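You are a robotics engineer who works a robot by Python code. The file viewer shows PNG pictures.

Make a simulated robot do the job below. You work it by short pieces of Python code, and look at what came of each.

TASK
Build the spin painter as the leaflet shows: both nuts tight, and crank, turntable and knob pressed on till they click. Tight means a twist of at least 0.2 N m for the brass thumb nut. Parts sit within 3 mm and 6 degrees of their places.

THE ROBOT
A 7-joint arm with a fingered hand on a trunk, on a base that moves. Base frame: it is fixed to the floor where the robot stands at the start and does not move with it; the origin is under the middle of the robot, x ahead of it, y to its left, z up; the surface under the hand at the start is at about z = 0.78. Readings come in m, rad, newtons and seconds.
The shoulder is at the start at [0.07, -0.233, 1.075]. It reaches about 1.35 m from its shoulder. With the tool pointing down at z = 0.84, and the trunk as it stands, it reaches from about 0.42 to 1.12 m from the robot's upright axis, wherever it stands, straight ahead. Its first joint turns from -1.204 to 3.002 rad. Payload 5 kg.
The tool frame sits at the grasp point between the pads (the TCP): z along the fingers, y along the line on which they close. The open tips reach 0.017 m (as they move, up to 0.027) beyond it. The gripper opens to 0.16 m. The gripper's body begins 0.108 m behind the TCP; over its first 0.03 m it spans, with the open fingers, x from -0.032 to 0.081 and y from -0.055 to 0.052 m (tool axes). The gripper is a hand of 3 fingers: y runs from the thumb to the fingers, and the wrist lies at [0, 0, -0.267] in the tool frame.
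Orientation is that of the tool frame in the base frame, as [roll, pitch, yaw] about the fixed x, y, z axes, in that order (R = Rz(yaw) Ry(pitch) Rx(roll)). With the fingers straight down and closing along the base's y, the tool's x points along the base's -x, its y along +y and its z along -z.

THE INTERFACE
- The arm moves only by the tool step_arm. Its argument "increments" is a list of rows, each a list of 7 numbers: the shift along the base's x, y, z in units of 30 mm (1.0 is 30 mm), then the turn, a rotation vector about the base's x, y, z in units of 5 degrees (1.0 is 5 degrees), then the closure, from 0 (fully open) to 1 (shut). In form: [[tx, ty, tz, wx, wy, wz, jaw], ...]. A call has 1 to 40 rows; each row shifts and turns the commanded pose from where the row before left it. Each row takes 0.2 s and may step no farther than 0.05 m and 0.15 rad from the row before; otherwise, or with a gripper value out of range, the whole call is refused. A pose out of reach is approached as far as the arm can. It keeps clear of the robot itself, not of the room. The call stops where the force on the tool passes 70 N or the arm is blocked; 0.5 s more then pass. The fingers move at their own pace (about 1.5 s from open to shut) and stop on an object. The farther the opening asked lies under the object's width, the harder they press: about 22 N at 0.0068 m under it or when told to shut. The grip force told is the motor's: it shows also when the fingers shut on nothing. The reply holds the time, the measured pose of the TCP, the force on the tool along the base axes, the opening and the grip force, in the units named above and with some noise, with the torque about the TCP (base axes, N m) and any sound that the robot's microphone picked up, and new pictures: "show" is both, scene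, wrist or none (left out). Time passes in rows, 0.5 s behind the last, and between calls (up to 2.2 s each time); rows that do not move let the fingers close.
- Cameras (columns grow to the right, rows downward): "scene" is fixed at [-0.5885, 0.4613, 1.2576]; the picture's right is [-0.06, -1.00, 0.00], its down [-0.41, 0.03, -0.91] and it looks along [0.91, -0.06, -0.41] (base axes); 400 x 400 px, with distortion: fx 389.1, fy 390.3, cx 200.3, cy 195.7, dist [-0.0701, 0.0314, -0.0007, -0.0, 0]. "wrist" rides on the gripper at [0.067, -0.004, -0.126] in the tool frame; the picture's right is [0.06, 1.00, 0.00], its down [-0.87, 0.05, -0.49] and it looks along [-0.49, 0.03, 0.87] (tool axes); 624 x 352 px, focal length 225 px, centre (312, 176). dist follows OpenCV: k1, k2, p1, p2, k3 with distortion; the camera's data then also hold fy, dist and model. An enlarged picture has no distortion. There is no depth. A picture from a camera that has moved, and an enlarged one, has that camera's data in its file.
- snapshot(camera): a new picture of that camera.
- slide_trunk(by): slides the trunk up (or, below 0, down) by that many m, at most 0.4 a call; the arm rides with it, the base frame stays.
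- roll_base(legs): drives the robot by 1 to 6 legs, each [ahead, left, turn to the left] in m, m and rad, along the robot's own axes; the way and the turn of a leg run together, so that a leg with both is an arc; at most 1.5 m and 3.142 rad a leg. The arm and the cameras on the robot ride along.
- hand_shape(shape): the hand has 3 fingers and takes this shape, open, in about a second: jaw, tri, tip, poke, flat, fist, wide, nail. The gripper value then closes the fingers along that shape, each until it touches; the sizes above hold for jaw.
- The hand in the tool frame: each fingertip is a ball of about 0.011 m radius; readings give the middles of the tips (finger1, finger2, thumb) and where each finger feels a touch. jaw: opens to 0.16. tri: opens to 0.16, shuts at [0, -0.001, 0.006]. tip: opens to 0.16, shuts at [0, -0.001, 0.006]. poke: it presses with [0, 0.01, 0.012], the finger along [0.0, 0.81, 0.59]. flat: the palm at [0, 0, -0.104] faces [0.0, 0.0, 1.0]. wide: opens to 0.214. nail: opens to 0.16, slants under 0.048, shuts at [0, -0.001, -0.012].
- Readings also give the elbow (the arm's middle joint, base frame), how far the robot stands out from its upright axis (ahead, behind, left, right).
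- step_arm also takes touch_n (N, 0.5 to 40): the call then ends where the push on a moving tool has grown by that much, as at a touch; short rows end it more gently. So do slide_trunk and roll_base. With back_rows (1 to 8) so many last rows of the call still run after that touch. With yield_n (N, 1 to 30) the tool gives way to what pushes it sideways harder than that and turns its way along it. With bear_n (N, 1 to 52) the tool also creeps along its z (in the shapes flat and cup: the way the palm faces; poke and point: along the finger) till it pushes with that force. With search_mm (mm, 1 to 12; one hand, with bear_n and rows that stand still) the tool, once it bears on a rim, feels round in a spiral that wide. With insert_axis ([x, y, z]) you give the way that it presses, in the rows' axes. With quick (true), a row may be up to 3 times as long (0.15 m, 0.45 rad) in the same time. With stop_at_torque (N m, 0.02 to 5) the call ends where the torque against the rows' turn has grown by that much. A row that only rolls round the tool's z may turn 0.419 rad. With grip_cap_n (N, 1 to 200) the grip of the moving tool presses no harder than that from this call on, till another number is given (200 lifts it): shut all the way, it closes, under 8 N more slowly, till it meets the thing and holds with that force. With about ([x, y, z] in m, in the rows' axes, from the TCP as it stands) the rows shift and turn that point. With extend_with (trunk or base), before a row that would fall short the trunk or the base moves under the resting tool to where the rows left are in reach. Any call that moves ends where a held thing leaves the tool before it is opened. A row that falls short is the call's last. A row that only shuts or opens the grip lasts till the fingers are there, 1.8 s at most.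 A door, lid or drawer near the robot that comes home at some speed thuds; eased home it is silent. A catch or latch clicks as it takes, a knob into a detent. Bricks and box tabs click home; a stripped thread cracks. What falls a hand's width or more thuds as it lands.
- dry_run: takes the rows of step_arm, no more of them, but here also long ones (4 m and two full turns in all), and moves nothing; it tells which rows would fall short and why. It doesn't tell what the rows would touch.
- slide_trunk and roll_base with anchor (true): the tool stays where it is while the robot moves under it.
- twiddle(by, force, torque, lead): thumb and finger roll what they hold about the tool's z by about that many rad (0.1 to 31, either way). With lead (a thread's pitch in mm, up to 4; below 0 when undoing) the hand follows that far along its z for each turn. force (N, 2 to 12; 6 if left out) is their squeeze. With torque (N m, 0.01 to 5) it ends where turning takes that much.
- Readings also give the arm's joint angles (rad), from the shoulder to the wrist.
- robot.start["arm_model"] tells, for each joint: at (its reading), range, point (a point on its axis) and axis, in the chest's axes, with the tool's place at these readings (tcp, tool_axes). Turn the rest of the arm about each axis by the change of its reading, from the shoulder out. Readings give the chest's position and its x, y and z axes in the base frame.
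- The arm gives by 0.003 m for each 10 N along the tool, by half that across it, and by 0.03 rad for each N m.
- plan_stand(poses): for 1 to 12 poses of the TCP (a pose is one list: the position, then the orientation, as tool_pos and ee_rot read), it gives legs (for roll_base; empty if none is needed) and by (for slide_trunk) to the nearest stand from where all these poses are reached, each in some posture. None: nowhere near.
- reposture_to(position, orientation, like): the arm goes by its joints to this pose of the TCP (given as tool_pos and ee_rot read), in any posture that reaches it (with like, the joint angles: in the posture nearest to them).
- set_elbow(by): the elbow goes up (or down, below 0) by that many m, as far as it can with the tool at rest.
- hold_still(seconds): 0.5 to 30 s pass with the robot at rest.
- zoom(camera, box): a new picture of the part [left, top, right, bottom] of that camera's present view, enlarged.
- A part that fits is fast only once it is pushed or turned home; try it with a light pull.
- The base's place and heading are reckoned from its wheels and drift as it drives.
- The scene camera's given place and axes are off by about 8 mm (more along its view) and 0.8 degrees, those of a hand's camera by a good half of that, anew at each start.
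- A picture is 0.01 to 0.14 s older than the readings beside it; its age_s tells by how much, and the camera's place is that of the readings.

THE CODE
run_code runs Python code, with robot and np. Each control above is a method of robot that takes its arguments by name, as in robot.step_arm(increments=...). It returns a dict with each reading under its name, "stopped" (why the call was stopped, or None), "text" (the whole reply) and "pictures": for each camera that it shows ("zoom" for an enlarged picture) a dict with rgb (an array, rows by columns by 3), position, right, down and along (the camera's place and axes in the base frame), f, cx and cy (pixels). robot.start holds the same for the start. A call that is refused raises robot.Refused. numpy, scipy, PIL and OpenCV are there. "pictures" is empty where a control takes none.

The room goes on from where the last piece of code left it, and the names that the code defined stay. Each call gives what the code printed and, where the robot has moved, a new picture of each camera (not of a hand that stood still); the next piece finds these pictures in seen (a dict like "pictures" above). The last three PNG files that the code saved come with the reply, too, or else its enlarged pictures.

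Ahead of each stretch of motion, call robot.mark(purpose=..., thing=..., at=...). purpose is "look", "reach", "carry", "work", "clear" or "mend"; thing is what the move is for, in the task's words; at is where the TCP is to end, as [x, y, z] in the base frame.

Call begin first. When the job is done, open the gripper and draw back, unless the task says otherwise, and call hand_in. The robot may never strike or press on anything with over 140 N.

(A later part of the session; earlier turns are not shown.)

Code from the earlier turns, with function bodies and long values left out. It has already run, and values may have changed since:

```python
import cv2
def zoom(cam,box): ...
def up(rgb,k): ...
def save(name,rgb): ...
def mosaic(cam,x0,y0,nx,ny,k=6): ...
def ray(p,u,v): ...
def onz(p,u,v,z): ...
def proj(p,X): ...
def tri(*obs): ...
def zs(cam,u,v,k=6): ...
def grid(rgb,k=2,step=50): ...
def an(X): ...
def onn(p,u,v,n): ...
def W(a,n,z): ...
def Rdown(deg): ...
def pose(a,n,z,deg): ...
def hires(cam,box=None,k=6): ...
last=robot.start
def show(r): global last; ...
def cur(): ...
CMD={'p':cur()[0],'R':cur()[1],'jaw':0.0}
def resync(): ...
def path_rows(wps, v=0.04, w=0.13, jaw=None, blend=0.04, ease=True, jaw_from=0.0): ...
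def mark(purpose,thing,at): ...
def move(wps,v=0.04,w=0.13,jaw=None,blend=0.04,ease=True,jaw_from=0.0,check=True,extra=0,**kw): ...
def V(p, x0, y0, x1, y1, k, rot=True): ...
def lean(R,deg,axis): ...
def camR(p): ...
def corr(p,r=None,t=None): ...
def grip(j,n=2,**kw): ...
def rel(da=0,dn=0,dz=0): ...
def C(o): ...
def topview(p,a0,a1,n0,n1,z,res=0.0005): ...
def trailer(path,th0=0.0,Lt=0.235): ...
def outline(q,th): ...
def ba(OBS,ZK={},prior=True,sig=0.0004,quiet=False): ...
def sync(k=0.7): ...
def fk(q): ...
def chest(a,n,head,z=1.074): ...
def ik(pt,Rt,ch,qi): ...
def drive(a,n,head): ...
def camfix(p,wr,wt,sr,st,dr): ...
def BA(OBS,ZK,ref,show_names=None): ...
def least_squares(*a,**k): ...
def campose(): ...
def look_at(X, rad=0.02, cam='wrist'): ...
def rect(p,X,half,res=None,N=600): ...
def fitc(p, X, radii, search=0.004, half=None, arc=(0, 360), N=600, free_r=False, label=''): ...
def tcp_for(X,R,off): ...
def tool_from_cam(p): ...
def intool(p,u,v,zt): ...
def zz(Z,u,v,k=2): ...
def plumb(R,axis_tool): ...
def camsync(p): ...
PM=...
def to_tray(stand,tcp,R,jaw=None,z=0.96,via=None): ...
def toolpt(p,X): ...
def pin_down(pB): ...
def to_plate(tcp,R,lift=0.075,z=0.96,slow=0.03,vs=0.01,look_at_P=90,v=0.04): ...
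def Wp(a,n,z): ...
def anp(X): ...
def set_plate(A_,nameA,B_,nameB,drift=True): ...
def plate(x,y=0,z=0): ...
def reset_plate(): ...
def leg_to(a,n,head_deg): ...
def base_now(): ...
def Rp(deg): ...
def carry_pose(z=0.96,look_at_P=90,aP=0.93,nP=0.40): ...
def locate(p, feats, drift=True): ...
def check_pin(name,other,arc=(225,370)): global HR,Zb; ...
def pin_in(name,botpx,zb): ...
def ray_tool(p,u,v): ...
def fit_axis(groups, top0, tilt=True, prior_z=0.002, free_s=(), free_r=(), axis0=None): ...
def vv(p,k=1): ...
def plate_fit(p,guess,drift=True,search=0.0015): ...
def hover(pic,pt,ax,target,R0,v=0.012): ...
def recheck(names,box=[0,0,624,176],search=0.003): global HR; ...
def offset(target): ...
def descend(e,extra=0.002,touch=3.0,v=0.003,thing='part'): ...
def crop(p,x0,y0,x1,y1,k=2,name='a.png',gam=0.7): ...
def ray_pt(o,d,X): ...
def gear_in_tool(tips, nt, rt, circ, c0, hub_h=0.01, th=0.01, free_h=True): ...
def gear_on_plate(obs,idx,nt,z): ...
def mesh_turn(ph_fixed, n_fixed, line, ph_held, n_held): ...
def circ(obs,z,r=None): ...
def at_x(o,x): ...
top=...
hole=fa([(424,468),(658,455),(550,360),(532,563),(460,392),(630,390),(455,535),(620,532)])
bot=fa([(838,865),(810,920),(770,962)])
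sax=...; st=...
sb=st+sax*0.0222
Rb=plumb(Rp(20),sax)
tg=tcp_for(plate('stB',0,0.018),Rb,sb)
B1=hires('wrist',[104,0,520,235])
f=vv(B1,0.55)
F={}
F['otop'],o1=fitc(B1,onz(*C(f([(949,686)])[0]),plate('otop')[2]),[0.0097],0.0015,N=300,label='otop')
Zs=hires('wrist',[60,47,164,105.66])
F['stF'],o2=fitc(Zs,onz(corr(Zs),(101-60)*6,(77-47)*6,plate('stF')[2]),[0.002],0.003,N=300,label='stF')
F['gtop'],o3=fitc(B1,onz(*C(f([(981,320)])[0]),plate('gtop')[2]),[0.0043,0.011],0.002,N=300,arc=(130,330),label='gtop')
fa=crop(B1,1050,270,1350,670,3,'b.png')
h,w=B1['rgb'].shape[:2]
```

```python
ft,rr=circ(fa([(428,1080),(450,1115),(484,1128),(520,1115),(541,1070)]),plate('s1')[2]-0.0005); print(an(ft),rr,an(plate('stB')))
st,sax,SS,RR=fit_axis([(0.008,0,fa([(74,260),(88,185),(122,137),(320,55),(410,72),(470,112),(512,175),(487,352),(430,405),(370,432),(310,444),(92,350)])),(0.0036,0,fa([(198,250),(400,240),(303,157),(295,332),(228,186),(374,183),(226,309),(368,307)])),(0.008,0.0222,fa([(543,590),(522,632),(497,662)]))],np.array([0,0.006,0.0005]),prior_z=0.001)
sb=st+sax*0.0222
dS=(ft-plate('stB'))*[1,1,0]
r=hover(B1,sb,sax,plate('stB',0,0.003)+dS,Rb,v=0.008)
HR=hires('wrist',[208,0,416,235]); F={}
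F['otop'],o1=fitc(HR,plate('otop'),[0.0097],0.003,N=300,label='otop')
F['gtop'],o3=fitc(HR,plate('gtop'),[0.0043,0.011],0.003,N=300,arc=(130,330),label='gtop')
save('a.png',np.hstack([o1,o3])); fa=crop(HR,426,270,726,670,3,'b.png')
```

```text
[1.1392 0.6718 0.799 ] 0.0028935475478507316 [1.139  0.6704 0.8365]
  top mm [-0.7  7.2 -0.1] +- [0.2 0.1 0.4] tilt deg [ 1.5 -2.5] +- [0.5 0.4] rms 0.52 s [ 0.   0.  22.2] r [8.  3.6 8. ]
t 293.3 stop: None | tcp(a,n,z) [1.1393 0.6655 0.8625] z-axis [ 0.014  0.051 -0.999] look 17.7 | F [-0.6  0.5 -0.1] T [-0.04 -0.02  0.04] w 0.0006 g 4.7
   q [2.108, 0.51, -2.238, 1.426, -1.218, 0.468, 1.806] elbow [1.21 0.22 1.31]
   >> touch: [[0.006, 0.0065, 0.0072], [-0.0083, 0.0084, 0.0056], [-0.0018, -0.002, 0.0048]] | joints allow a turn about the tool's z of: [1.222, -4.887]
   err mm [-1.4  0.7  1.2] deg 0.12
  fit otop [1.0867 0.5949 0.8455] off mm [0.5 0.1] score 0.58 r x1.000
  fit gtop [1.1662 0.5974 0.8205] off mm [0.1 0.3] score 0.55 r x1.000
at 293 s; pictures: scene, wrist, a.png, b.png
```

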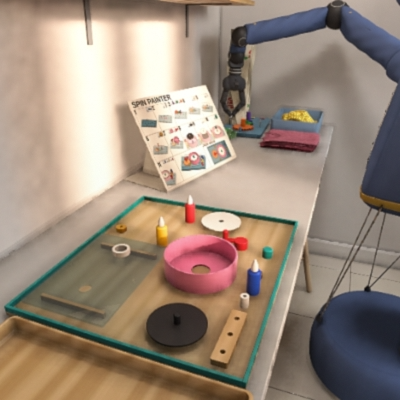

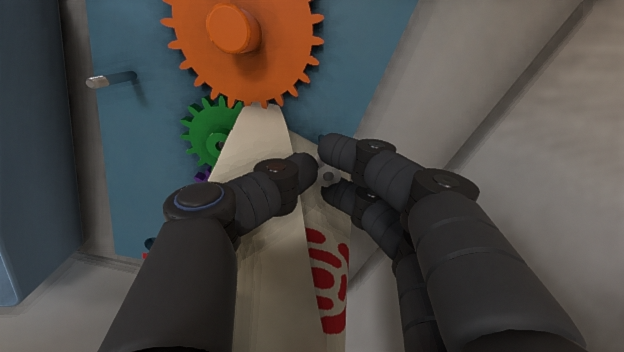

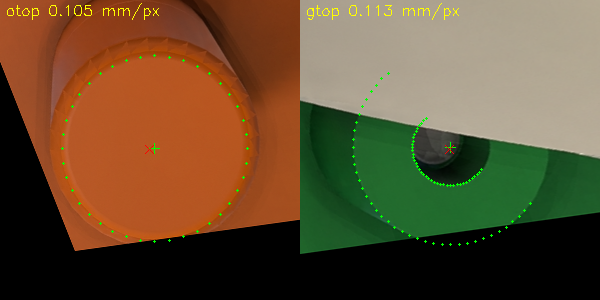

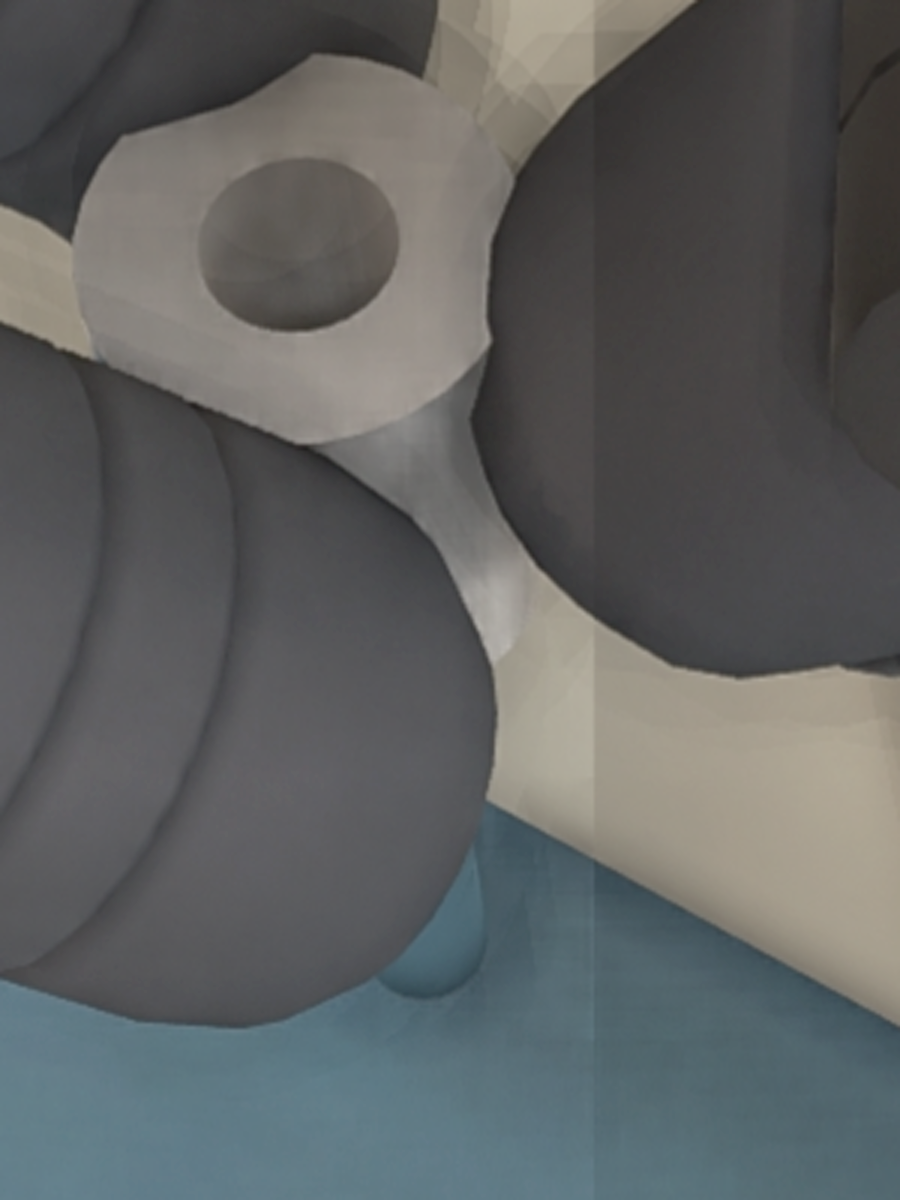

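```python
ft,rr=circ(fa([(380,975),(400,992),(430,998),(465,985),(484,950)]),plate('s1')[2]-0.0005,0.003); print(an(ft))
e=offset(ft)
if np.linalg.norm(e[:2])<0.003:
    r=descend(e,extra=0.002,touch=2.5,v=0.004,thing='spacer')
    save('a.png',up(zs('scene',243,120,6)['rgb'],2)); H2=hires('wrist',[260,100,364,217]); save('b.png',H2['rgb'][::-1,::-1])
```

```text
[1.1399 0.6719 0.799 ]
off mm [ -0.5  -0.3 -40.9] lean deg [ 0.2 -0. ]
t 295.9 stop: stopped in row 10: the force on the tool changed by as much as was asked; the commanded pose now lies on the row's line, as far along as the tool got | tcp(a,n,z) [1.1403 0.6663 0.828 ] z-axis [ 0.014  0.051 -0.999] look 17.7 | F [-1.5 -0.5 -0.3] T [-0.03  0.03  0.01] w 0.0003 g 6.8
   q [2.077, 0.515, -2.248, 1.44, -1.18, 0.44, 1.826] elbow [1.22 0.23 1.3 ]
   >> touch: [[0.0067, 0.0073, 0.0067], [-0.0083, 0.0079, 0.0055], [-0.0023, -0.0018, 0.0054]] | joints allow a turn about the tool's z of: [1.222, -4.887] | stopped in row 10: the force on the tool changed by as much as was asked; the commanded pose now lies on the row's line, as far along as the tool got
   err mm [-1.   1.4  9.2] deg 0.09
   went down mm 33.7 of 40.9
at 296 s; pictures: scene, wrist, a.png, b.png
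```

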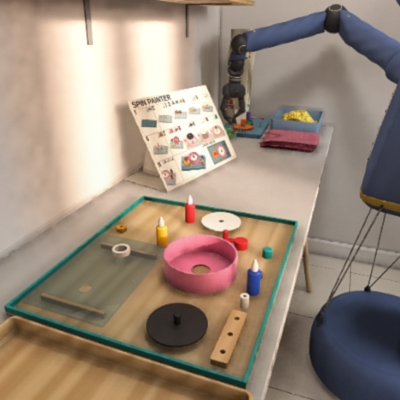

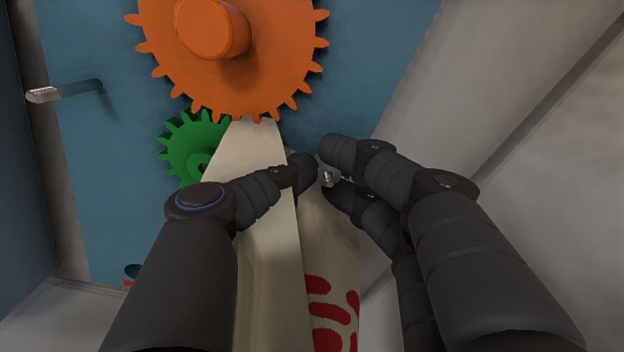

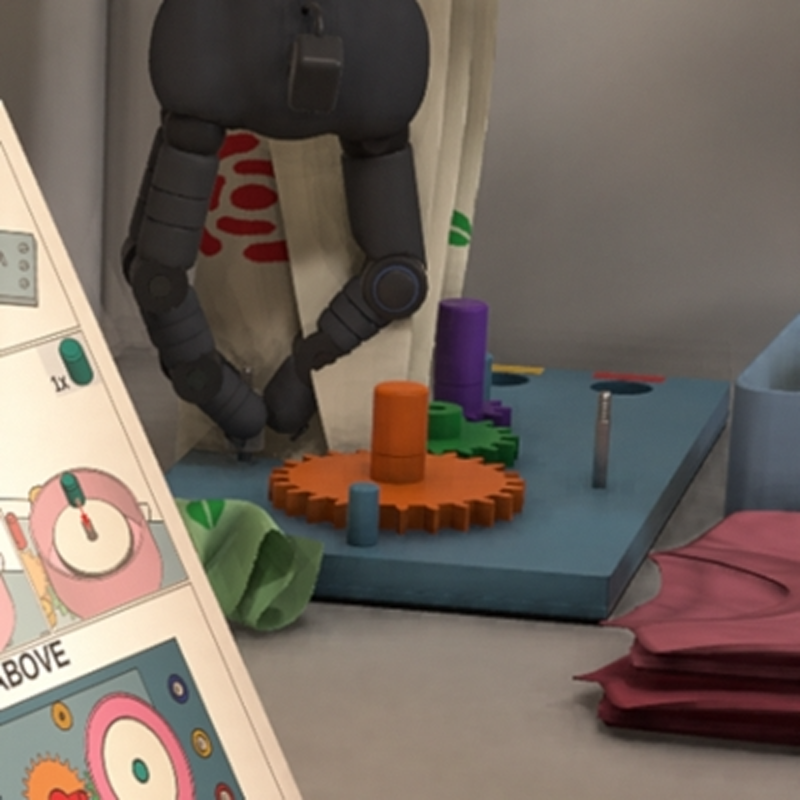

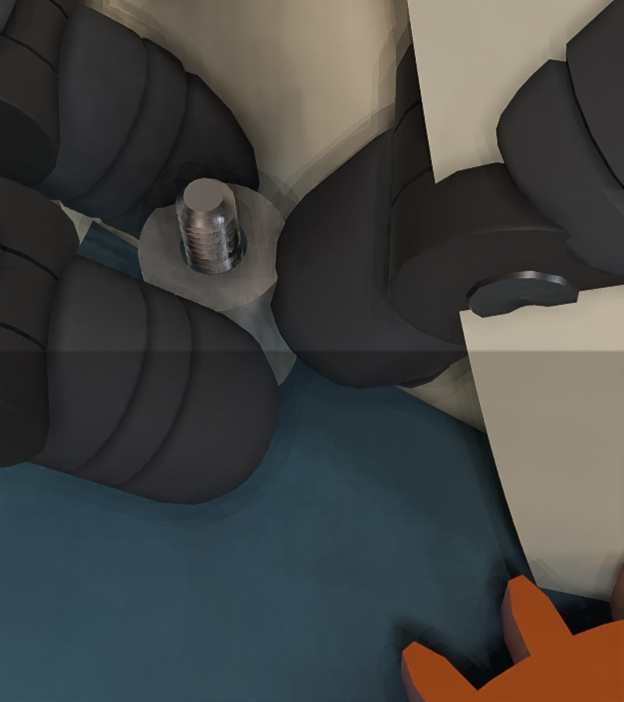

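```python
CMD['p'],CMD['R']=tool_from_cam(H2)
mark('work','spacer',rel(0,0,-0.006))
r=move([(rel(-0.0007,-0.0003,-0.007),None)],v=0.003,ease=False,touch_n=4.0)
resync(); mark('clear','spacer',rel(0,0,0.05))
grip(0.89,1)
H2=hires('wrist',[260,100,364,217]); save('b.png',H2['rgb'][::-1,::-1])
save('a.png',up(zs('scene',243,120,6)['rgb'],2))
```

```text
t 297.3 stop: stopped in row 3: the force on the tool changed by as much as was asked; the commanded pose now lies on the row's line, as far along as the tool got | tcp(a,n,z) [1.1403 0.6655 0.8216] z-axis [ 0.014  0.051 -0.999] look 17.7 | F [-1.4 -0.6  3.3] T [0.   0.01 0.01] w 0.0003 g 7.0
   q [2.07, 0.517, -2.246, 1.442, -1.176, 0.431, 1.827] elbow [1.22 0.23 1.29]
   >> touch: [[0.0077, 0.0073, 0.0057], [-0.0083, 0.0078, 0.0048], [-0.0021, -0.0027, 0.0051]] | joints allow a turn about the tool's z of: [1.222, -4.887] | stopped in row 3: the force on the tool changed by as much as was asked; the commanded pose now lies on the row's line, as far along as the tool got
   err mm [0.6 0.3 1.3] deg 0.13
t 299.4 stop: None | tcp(a,n,z) [1.1388 0.6639 0.8238] z-axis [ 0.014  0.051 -0.999] look 17.7 | F [ 0.7  0.3 -0.2] T [ 0.01 -0.    0.01] w 0.018 g 0.0
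   q [2.07, 0.517, -2.244, 1.445, -1.178, 0.431, 1.831] elbow [1.22 0.23 1.29]
   >> mean force: [-0.36, 0.24, 0.45] | joints allow a turn about the tool's z of: [1.222, -4.887]
at 299 s; pictures: scene, wrist, b.png, a.png
```

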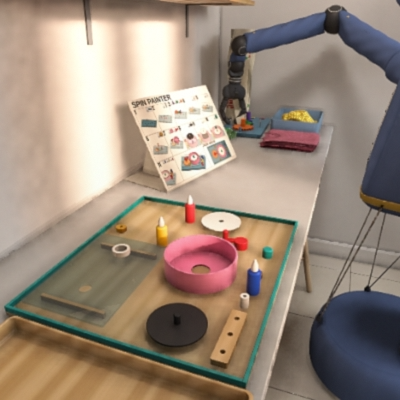

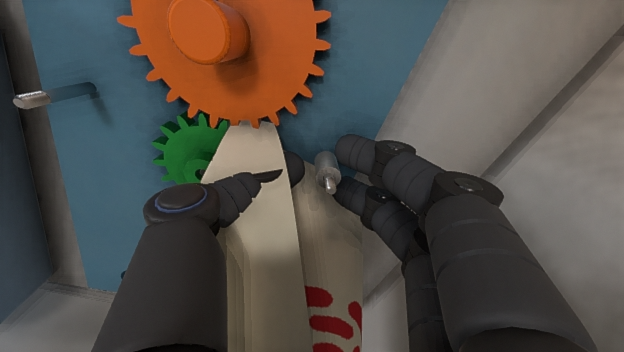

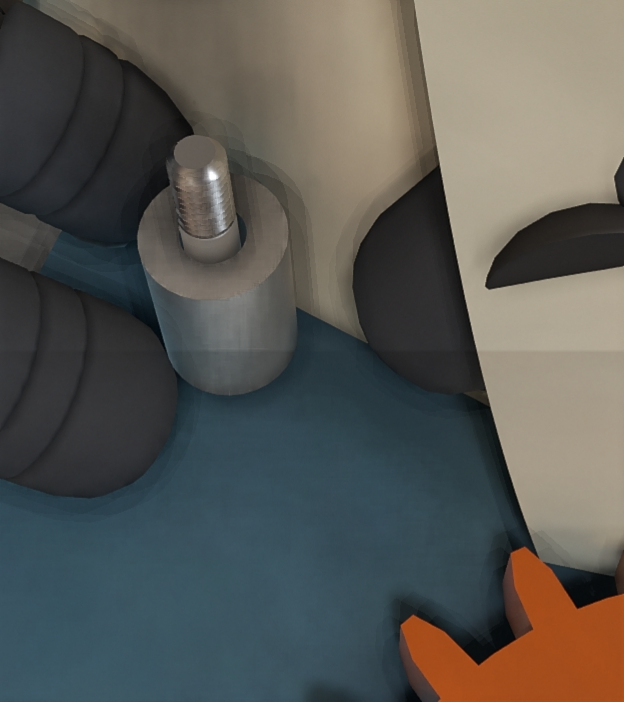

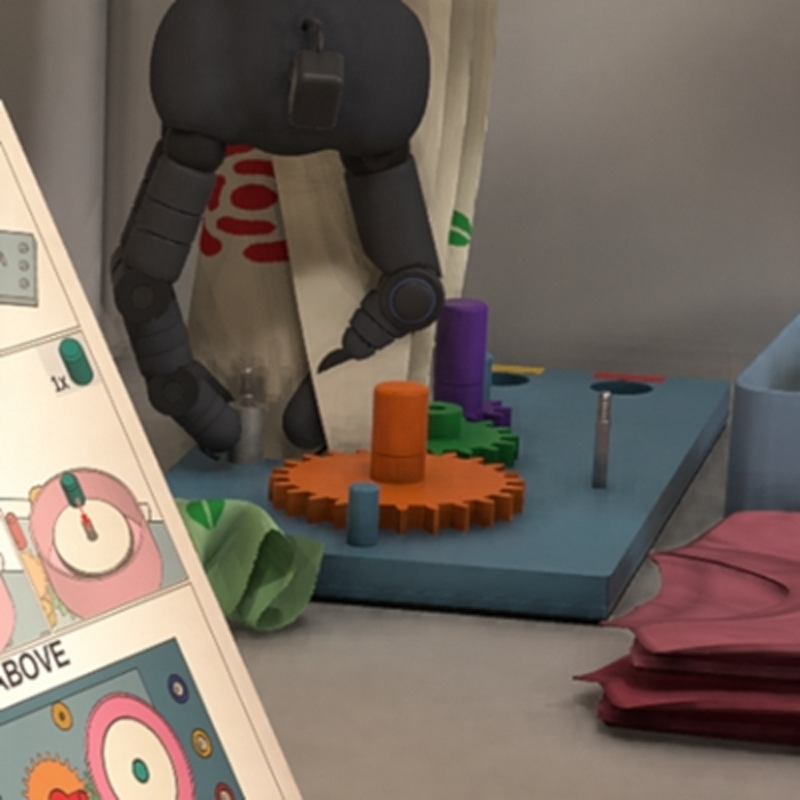

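```python
sync(); cp,cR=carry_pose(0.96,110)
r=move([(rel(0,0,0.09),None),(cp,cR)],blend=0.05,v=0.04)
SA=Wp(-0.162,0.299,0.8105); Rs=Rp(180); mark('reach','spacer',SA)
drive(0.20,-0.20,115)
tg=SA+np.array([0,0,0.040])+W(-0.004,0.004,0); p=CMD['p'].copy(); mid=np.r_[p[:2]+(tg[:2]-p[:2])*1.02,0.92]
r=move([(mid,Rs),(tg,Rs)],blend=0.05,extra=1)
S1=hires('wrist',[208,41,416,217]); save('a.png',S1['rgb'][::-1,::-1])
```

```text
t 303.0 stop: None | tcp(a,n,z) [0.9507 0.3638 0.9596] z-axis [ 0.003  0.005 -1.   ] look 107.0 | F [ 0.  -0.1  0.3] T [ 0.03 -0.01  0.01] w 0.018 g 0.0
   q [2.498, 0.675, -2.145, 2.26, -1.18, 0.562, 0.881] elbow [1.24 0.05 1.43]
   >> joints allow a turn about the tool's z of: [2.094, -3.84]
   err mm [ 1.4  0.7 -0.4] deg 0.36
t 305.6 stop: None | tcp(a,n,z) [0.1537 0.3924 0.9593] z-axis [-0.003  0.001 -1.   ] look 147.0 | F [0.5 0.3 0. ] T [-0.   -0.01 -0.05] w 0.018 g 0.0
   q [2.498, 0.679, -2.149, 2.258, -1.18, 0.564, 0.878] elbow [0.57 0.34 1.42]
   base [ 0.1922 -0.2075] 112.5
t 308.8 stop: None | tcp(a,n,z) [-0.1502  0.3093  0.8514] z-axis [-0.002  0.003 -1.   ] look 177.6 | F [ 0.9 -0.3  0.2] T [ 0.03 -0.01  0.  ] w 0.018 g 0.1
   q [2.225, 0.113, -2.025, 1.974, -0.981, 0.454, 0.707] elbow [0.24 0.38 1.4 ]
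   >> joints allow a turn about the tool's z of: [2.269, -3.84]
   err mm [-0.2 -1.1  0.9] deg 0.24
at 309 s; pictures: scene, wrist, a.png
```

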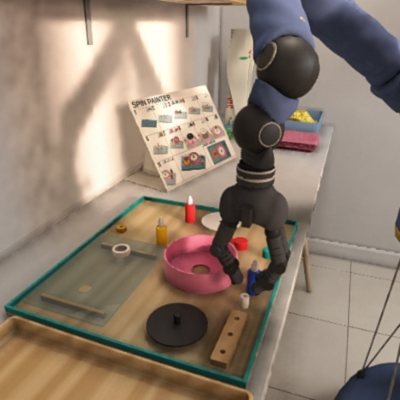

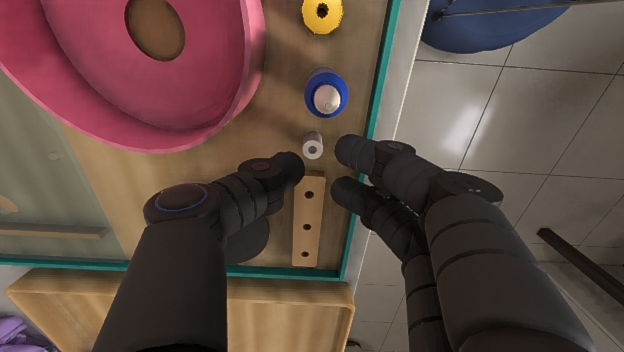

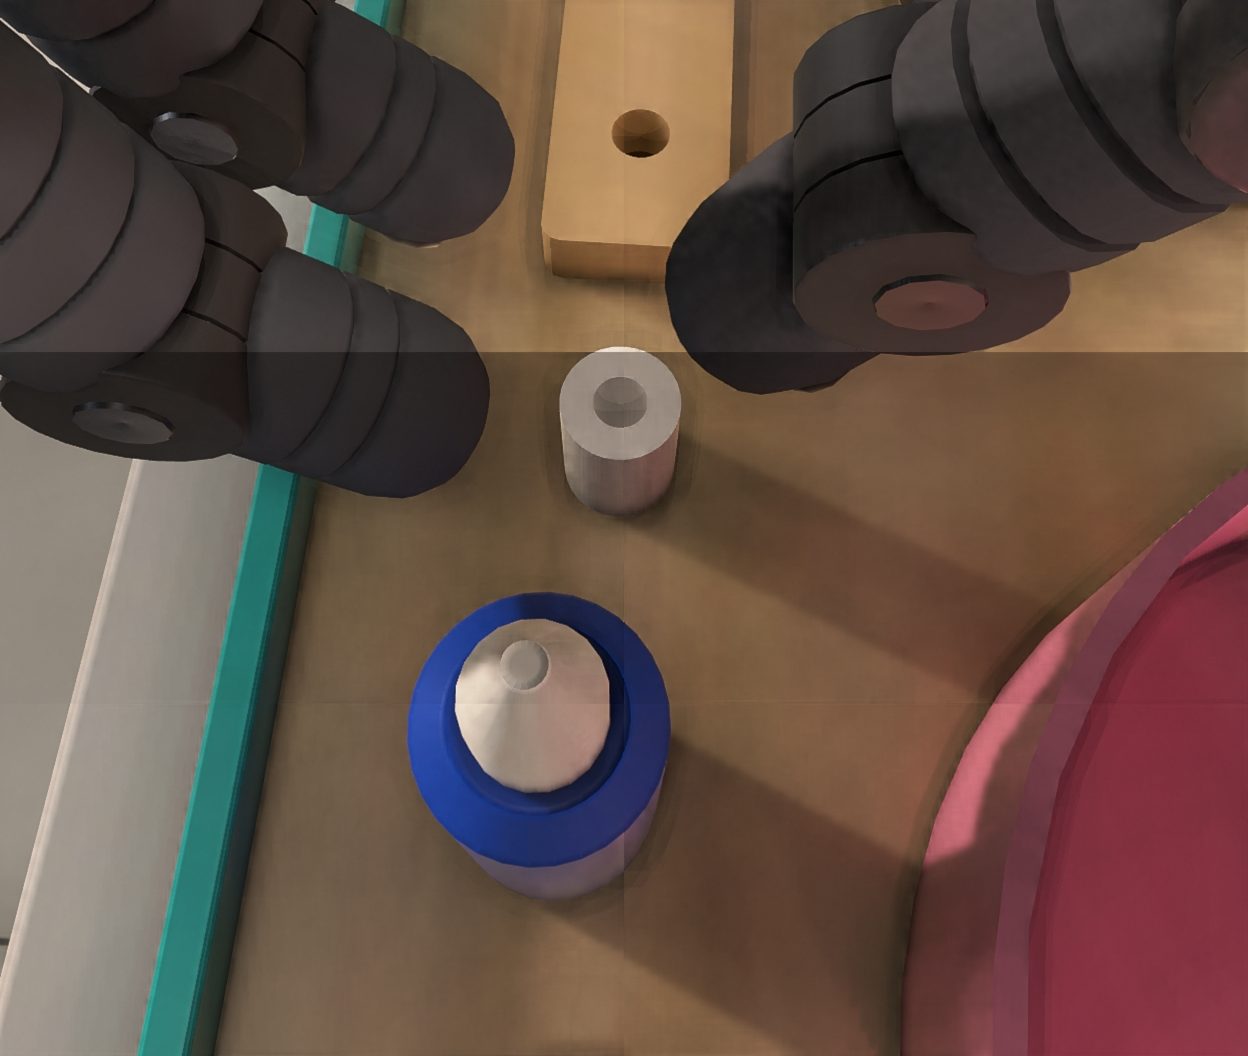

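```python
f=vv(S1)
X,o=fitc(S1,onz(*C(f([(620,402)])[0]),0.8105),[0.008,0.0036],0.001,N=400,label='spacer',free_r=True); save('a.png',o)
print('foot',an(circ(f([(620,514),(585,503),(655,502),(568,480),(673,475)]),0.788,0.008)[0]))
print('holder foot',[an(onz(*C(o),0.788)) for o in f([(553,275),(665,281)])],'top',[an(onz(*C(o),0.803)) for o in f([(548,238),(665,246)])])
print('bottle',an(circ(f([(555,897),(500,882),(610,878),(645,838)]),0.788,0.0128)[0]), an(onz(*C(f([(524,665)])[0]),0.863)))
SF2=hires('wrist',[0,0,416,176])
```

```text
fit spacer [-0.1511  0.3127  0.8105] off mm [-0.1 -0. ] score 0.72 r x0.998
foot [-0.1513  0.3128  0.788 ]
holder foot [array([-0.1818,  0.3017,  0.788 ]), array([-0.1812,  0.3193,  0.788 ])] top [array([-0.1798,  0.3016,  0.803 ]), array([-0.1789,  0.3188,  0.803 ])]
bottle [-0.1066  0.3055  0.788 ] [-0.1057  0.3057  0.863 ]
at 309 s; pictures: a.png
```

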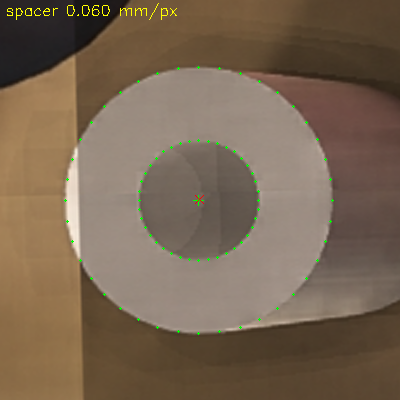

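```python
CMD['p'],CMD['R']=tool_from_cam(S1)
Rs=Rdown(176); tg=tcp_for(X,Rs,[-0.0003,0.006,-0.0005]); mark('reach','spacer',tg)
r=move([(tg+[0,0,0.025],Rs),(tg,Rs)],v=0.008,blend=0.015,touch_n=3.0)
S2=hires('wrist',[260,100,364,217]); X2,o=fitc(S2,X,[0.008,0.0036],0.003,N=400,label='spacer'); t=toolpt(S2,X2); print(t.round(4))
if not r['stopped'] and abs(t[0])<0.003 and abs(t[1]-0.006)<0.003:
    grip(1.0,2,grip_cap_n=7); print(last['fingertips'])
S3=hires('wrist',[260,100,364,217]); fa=crop(S3,60,110,400,450,3.0,'a.png')
```

```text
t 311.1 stop: None | tcp(a,n,z) [-0.1509  0.3191  0.8098] z-axis [ 0.001  0.003 -1.   ] look 176.1 | F [-1.3 -0.1 -0.3] T [-0.    0.01 -0.01] w 0.018 g 0.1
   q [2.173, 0.099, -2.061, 1.965, -0.965, 0.398, 0.724] elbow [0.22 0.39 1.38]
   >> joints allow a turn about the tool's z of: [2.269, -3.84]
   err mm [-0.6  0.5 -0.2] deg 0.18
  fit spacer [-0.15    0.3129  0.8105] off mm [1.  0.1] score 0.68 r x1.000
[ 0.0011  0.0058 -0.0021]
t 312.4 stop: None | tcp(a,n,z) [-0.1509  0.3191  0.8101] z-axis [ 0.001  0.003 -1.   ] look 176.1 | F [ 0.5  0.2 -0.5] T [ 0.   -0.01 -0.01] w 0.0003 g 7.1
   q [2.173, 0.099, -2.061, 1.965, -0.965, 0.398, 0.724] elbow [0.22 0.39 1.38]
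   >> mean force: [0.03, -0.11, 0.33] | touch: [[0.0061, 0.0067, 0.0057], [-0.008, 0.0054, 0.0073], [0.0005, -0.0048, 0.0043]] | joints allow a turn about the tool's z of: [2.269, -3.84]
[[0.0154, 0.0107, 0.0073], [-0.0155, 0.0086, 0.0074], [-0.0004, -0.0147, 0.0051]]
at 312 s; pictures: scene, wrist, a.png
```

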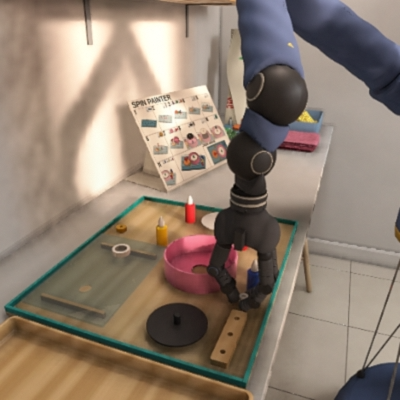

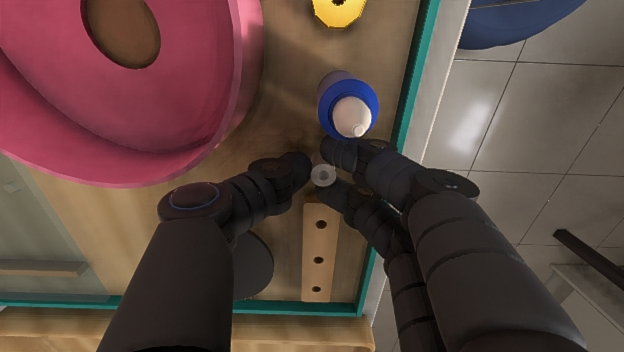

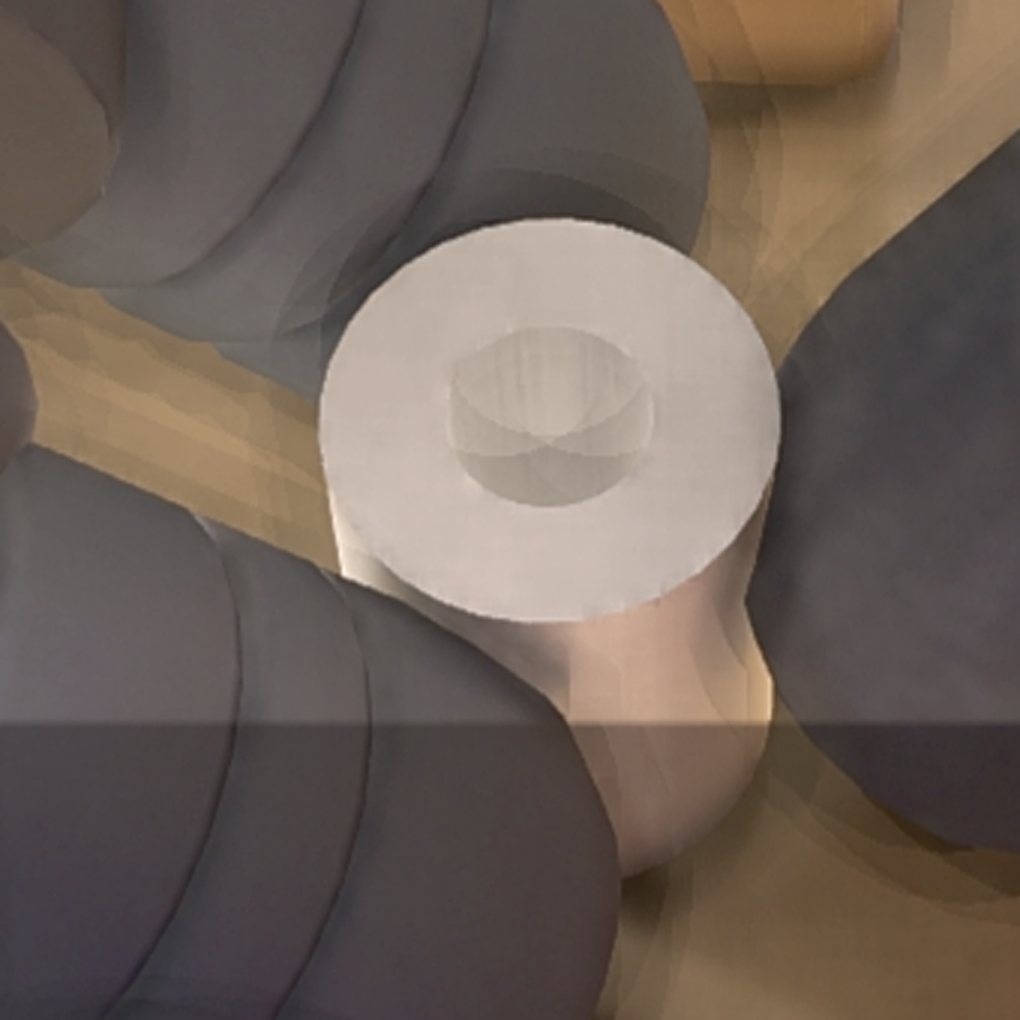

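```python
reset_plate(); Rb=Rp(95); sb=np.array([0,0.0035,0.021])
tg=tcp_for(plate('stF',0,0.020),Rb,sb)
mark('carry','spacer',plate('stF',0,-0.015))
r=to_plate(tg,Rb,lift=0.10,slow=0.015,look_at_P=105)
B1=hires('wrist',[104,41,520,276]); save('a.png',cv2.resize(B1['rgb'][::-1,::-1],None,fx=0.55,fy=0.55,interpolation=cv2.INTER_AREA))
fa=crop(B1,1000,420,1400,900,2.5,'b.png')
```

```text
t 313.2 stop: None | tcp(a,n,z) [-0.1505  0.3166  0.8232] z-axis [ 0.001  0.003 -1.   ] look 176.1 | F [-0.2 -0.7  0.3] T [ 0.04 -0.01  0.01] w 0.0013 g 6.5
   q [2.19, 0.106, -2.047, 1.965, -0.976, 0.417, 0.721] elbow [0.23 0.39 1.39]
   >> touch: [[0.0082, 0.0067, 0.0058], [-0.007, 0.0044, 0.0053], [0.0013, -0.0028, 0.0053]] | joints allow a turn about the tool's z of: [2.269, -3.84]
   err mm [ 0.2 -2.4 -1.9] deg 0.05
t 316.1 stop: None | tcp(a,n,z) [0.1514 0.3874 0.9581] z-axis [-0.003 -0.    -1.   ] look 142.3 | F [-0.5 -0.2  0.1] T [-0.02  0.04  0.  ] w 0.0019 g 7.0
   q [2.487, 0.681, -2.133, 2.262, -1.185, 0.564, 0.967] elbow [0.58 0.34 1.42]
   >> touch: [[0.0079, 0.0073, 0.0057], [-0.0069, 0.0055, 0.0063], [0.0012, -0.0028, 0.0054]] | joints allow a turn about the tool's z of: [1.92, -4.014]
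   err mm [-1.  -1.6 -1.9] deg 0.16
t 319.2 stop: None | tcp(a,n,z) [0.9422 0.3604 0.958 ] z-axis [ 0.004 -0.003 -1.   ] look 102.6 | F [-0.1 -0.5 -0.1] T [-0.   -0.02  0.  ] w 0.0019 g 7.6
   q [2.487, 0.674, -2.133, 2.26, -1.189, 0.565, 0.969] elbow [1.24 0.06 1.43]
   >> touch: [[0.0072, 0.0063, 0.0058], [-0.0066, 0.0056, 0.0062], [0.0013, -0.0032, 0.0051]]
   base [ 0.5926 -0.1234] 72.3
t 322.3 stop: None | tcp(a,n,z) [1.1474 0.5217 0.8796] z-axis [ 0.004 -0.002 -1.   ] look 92.8 | F [ 0.9  0.2 -0.7] T [ 0.   -0.01 -0.03] w 0.0019 g 6.6
   q [2.267, 0.698, -2.299, 1.754, -1.246, 0.454, 0.585] elbow [1.27 0.12 1.34]
   >> touch: [[0.0073, 0.007, 0.0056], [-0.0072, 0.0055, 0.0069], [0.0015, -0.0028, 0.0048]] | joints allow a turn about the tool's z of: [2.443, -3.665]
   err mm [ 0.6 -0.9  1.1] deg 0.24
at 322 s; pictures: scene, wrist, a.png, b.png
```

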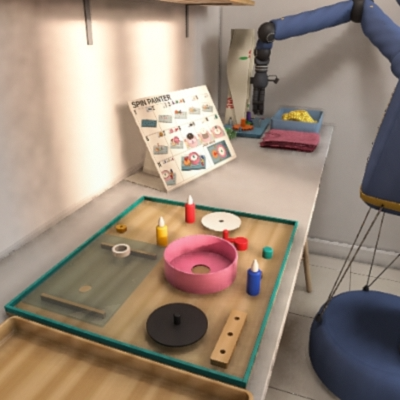

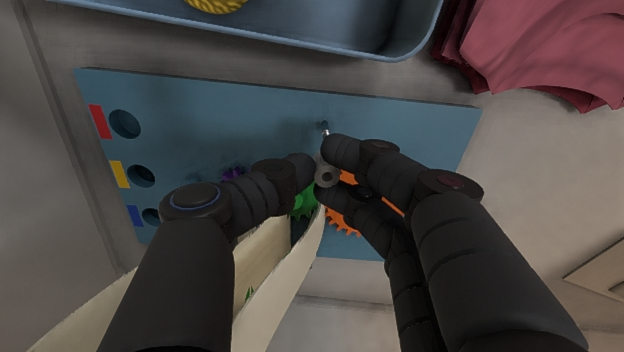

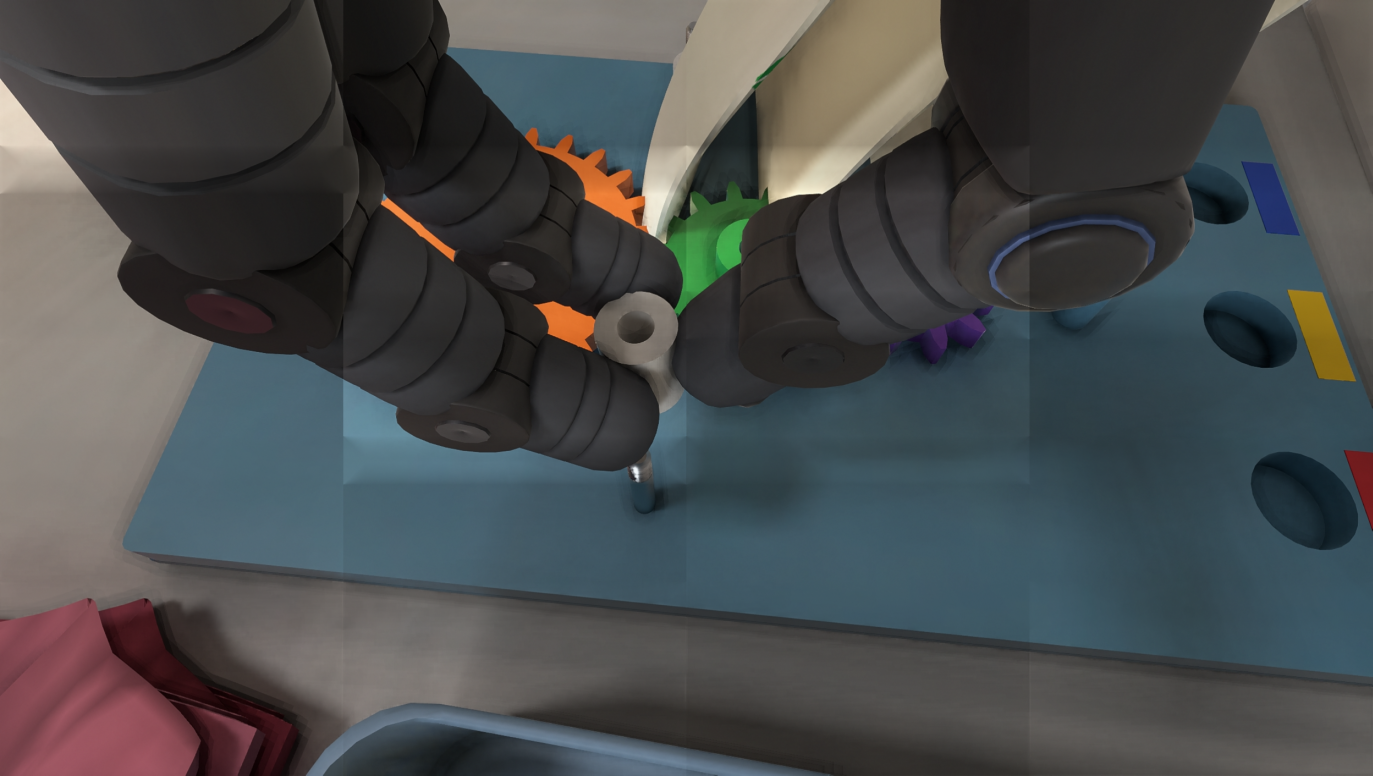

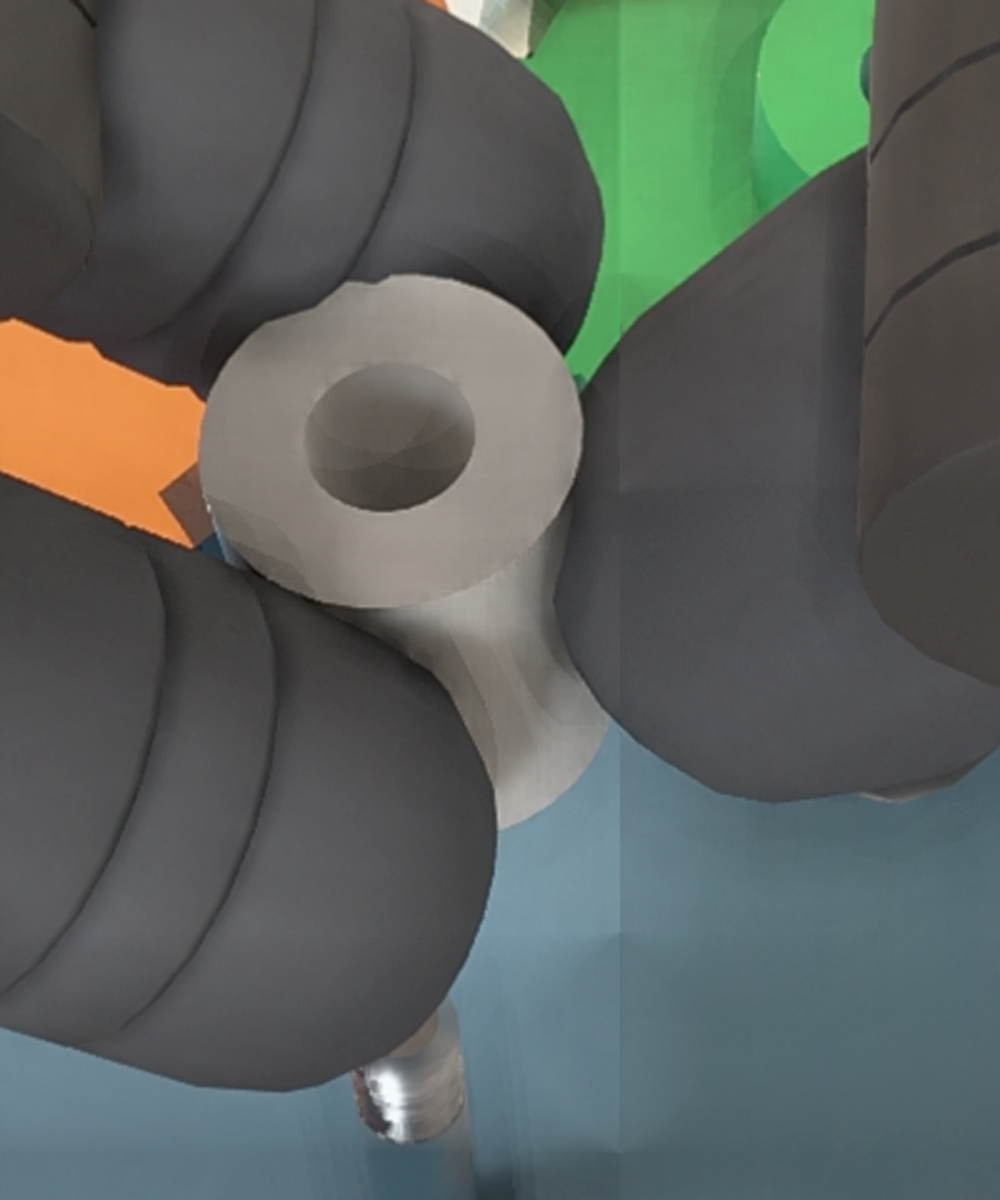

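```python
st,sax,SS,RR=fit_axis([(0.008,0,fa([(199,455),(215,380),(255,330),(410,274),(490,292),(555,350),(582,430),(565,505),(500,572),(385,607),(300,595),(215,520)])),(0.0036,0,fa([(304,442),(475,432),(395,363),(385,512),(328,388),(450,385),(328,492),(448,490)])),(0.008,0.0222,fa([(606,725),(585,770),(545,807),(500,829)]))],np.array([0,0.006,-0.001]),prior_z=0.0015)
sb=st+sax*0.0222
f=vv(B1,0.55); F={}
PM['fF']=(0.055,-0.074,-0.0005); PM['fB']=(0.055,0.074,-0.0005)
F['red'],o1=fitc(B1,onz(*C(f([(1304,500)])[0]),0.80),[0.0138],0.002,N=300,label='red')
F['yel'],o2=fitc(B1,onz(*C(f([(1250,329)])[0]),0.80),[0.0138],0.002,N=300,label='yel')
F['fF'],o3=fitc(B1,onz(*C(f([(644,503)])[0]),0.80),[0.003],0.001,N=300,arc=(190,350),label='foot')
save('a.png',np.hstack([o1,o2,o3])); locate(B1,F)
```

```text
top mm [ 0.3  6.3 -2.6] +- [0.2 0.  0.3] tilt deg [ 1.4 -3.8] +- [0.3 0.3] rms 0.68 s [ 0.   0.  22.2] r [8.  3.6 8. ]
  fit red [1.3255 0.5335 0.8   ] off mm [-0.1  0.3] score 0.83 r x1.000
  fit yel [1.3249 0.5888 0.8   ] off mm [-0.1  0.4] score 0.82 r x1.000
  fit foot [1.1428 0.5116 0.8   ] off mm [0.1 0. ] score 0.86 r x1.000
  plate s1 [1.0867 0.5845 0.8012] angle 0.90 res mm [0.08 0.08 0.02]
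at 322 s; pictures: a.png
```

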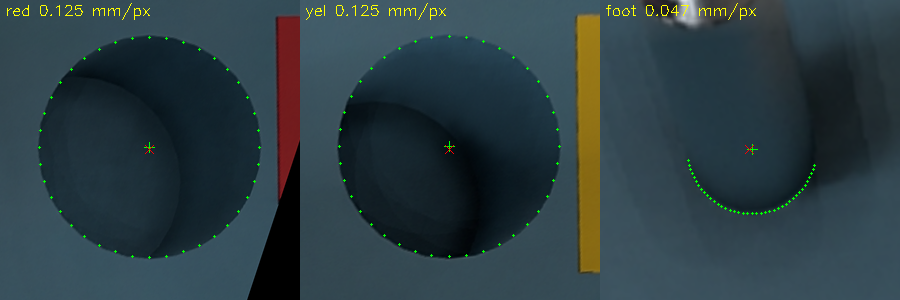

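```python
mark('carry','spacer',plate('stF',0,-0.015))
r=hover(B1,sb,sax,plate('stF',0,0.003),Rb,v=0.008)
HR=hires('wrist',[52,59,364,235]); F={}
F['red'],o1=fitc(HR,plate('red'),[0.0138],0.003,N=300,label='red')
F['yel'],o2=fitc(HR,plate('yel'),[0.0138],0.003,N=300,label='yel')
F['fF'],o3=fitc(HR,plate('fF'),[0.003],0.003,N=300,arc=(210,360),label='foot')
save('a.png',np.hstack([o1,o2,o3])); locate(HR,F,False); e=offset(plate('fF'))
```

```text
t 323.6 stop: None | tcp(a,n,z) [1.1491 0.5119 0.8596] z-axis [-0.071  0.027 -0.997] look 92.7 | F [-0.7 -0.3  0.4] T [ 0.03 -0.01  0.  ] w 0.0019 g 7.2
   q [2.244, 0.764, -2.283, 1.784, -1.201, 0.449, 0.583] elbow [1.29 0.09 1.32]
   >> touch: [[0.0082, 0.0072, 0.0061], [-0.0071, 0.0051, 0.0055], [0.0014, -0.0033, 0.0052]] | joints allow a turn about the tool's z of: [2.443, -3.665]
   err mm [ 0.1 -0.2 -0.8] deg 0.36
  fit red [1.3232 0.5322 0.8007] off mm [-1.9 -1. ] score 0.91 r x1.000
  fit yel [1.3225 0.5867 0.8007] off mm [-1.6 -1.5] score 0.88 r x1.000
  fit foot [1.1428 0.5107 0.8007] off mm [-0.  -0.7] score 0.88 r x1.000
  plate s1 [1.0865 0.5846 0.7995] angle 0.84 res mm [0.07 0.07 0.02]
off mm [ -0.5   0.1 -40.9] lean deg [-0.1  0.2]
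at 324 s; pictures: scene, wrist, a.png
```

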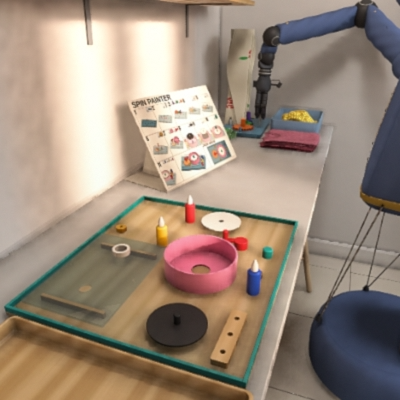

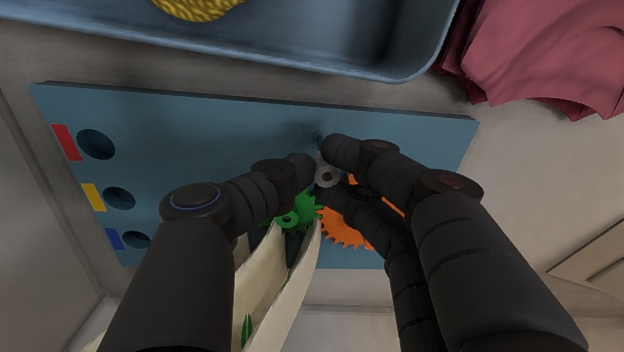

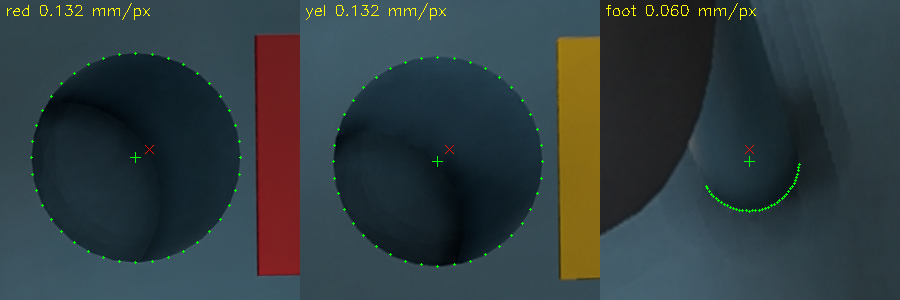

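```python
r=descend(e,extra=0.002,touch=3.5,v=0.004,thing='spacer')
H2=hires('wrist',[260,100,364,217]); save('b.png',H2['rgb'][::-1,::-1]); save('a.png',up(zs('scene',243,120,6)['rgb'],2))
```

```text
t 325.8 stop: stopped in row 8: the force on the tool changed by as much as was asked; the commanded pose now lies on the row's line, as far along as the tool got | tcp(a,n,z) [1.147  0.5136 0.8357] z-axis [-0.071  0.027 -0.997] look 92.7 | F [ 0.5 -0.2 -0.6] T [-0.02 -0.03  0.01] w 0.0015 g 6.8
   q [2.19, 0.784, -2.246, 1.785, -1.21, 0.407, 0.581] elbow [1.3 0.1 1.3]
   >> touch: [[0.009, 0.0053, 0.006], [-0.0073, 0.0048, 0.0062], [0.0011, -0.0034, 0.005]] | joints allow a turn about the tool's z of: [2.443, -3.665] | the forearm leant on something, up to 33 N | stopped in row 8: the force on the tool changed by as much as was asked; the commanded pose now lies on the row's line, as far along as the tool got
   err mm [-1.7  1.5 19.5] deg 0.17
   went down mm 23.4 of 40.9
at 326 s; pictures: scene, wrist, b.png, a.png
```

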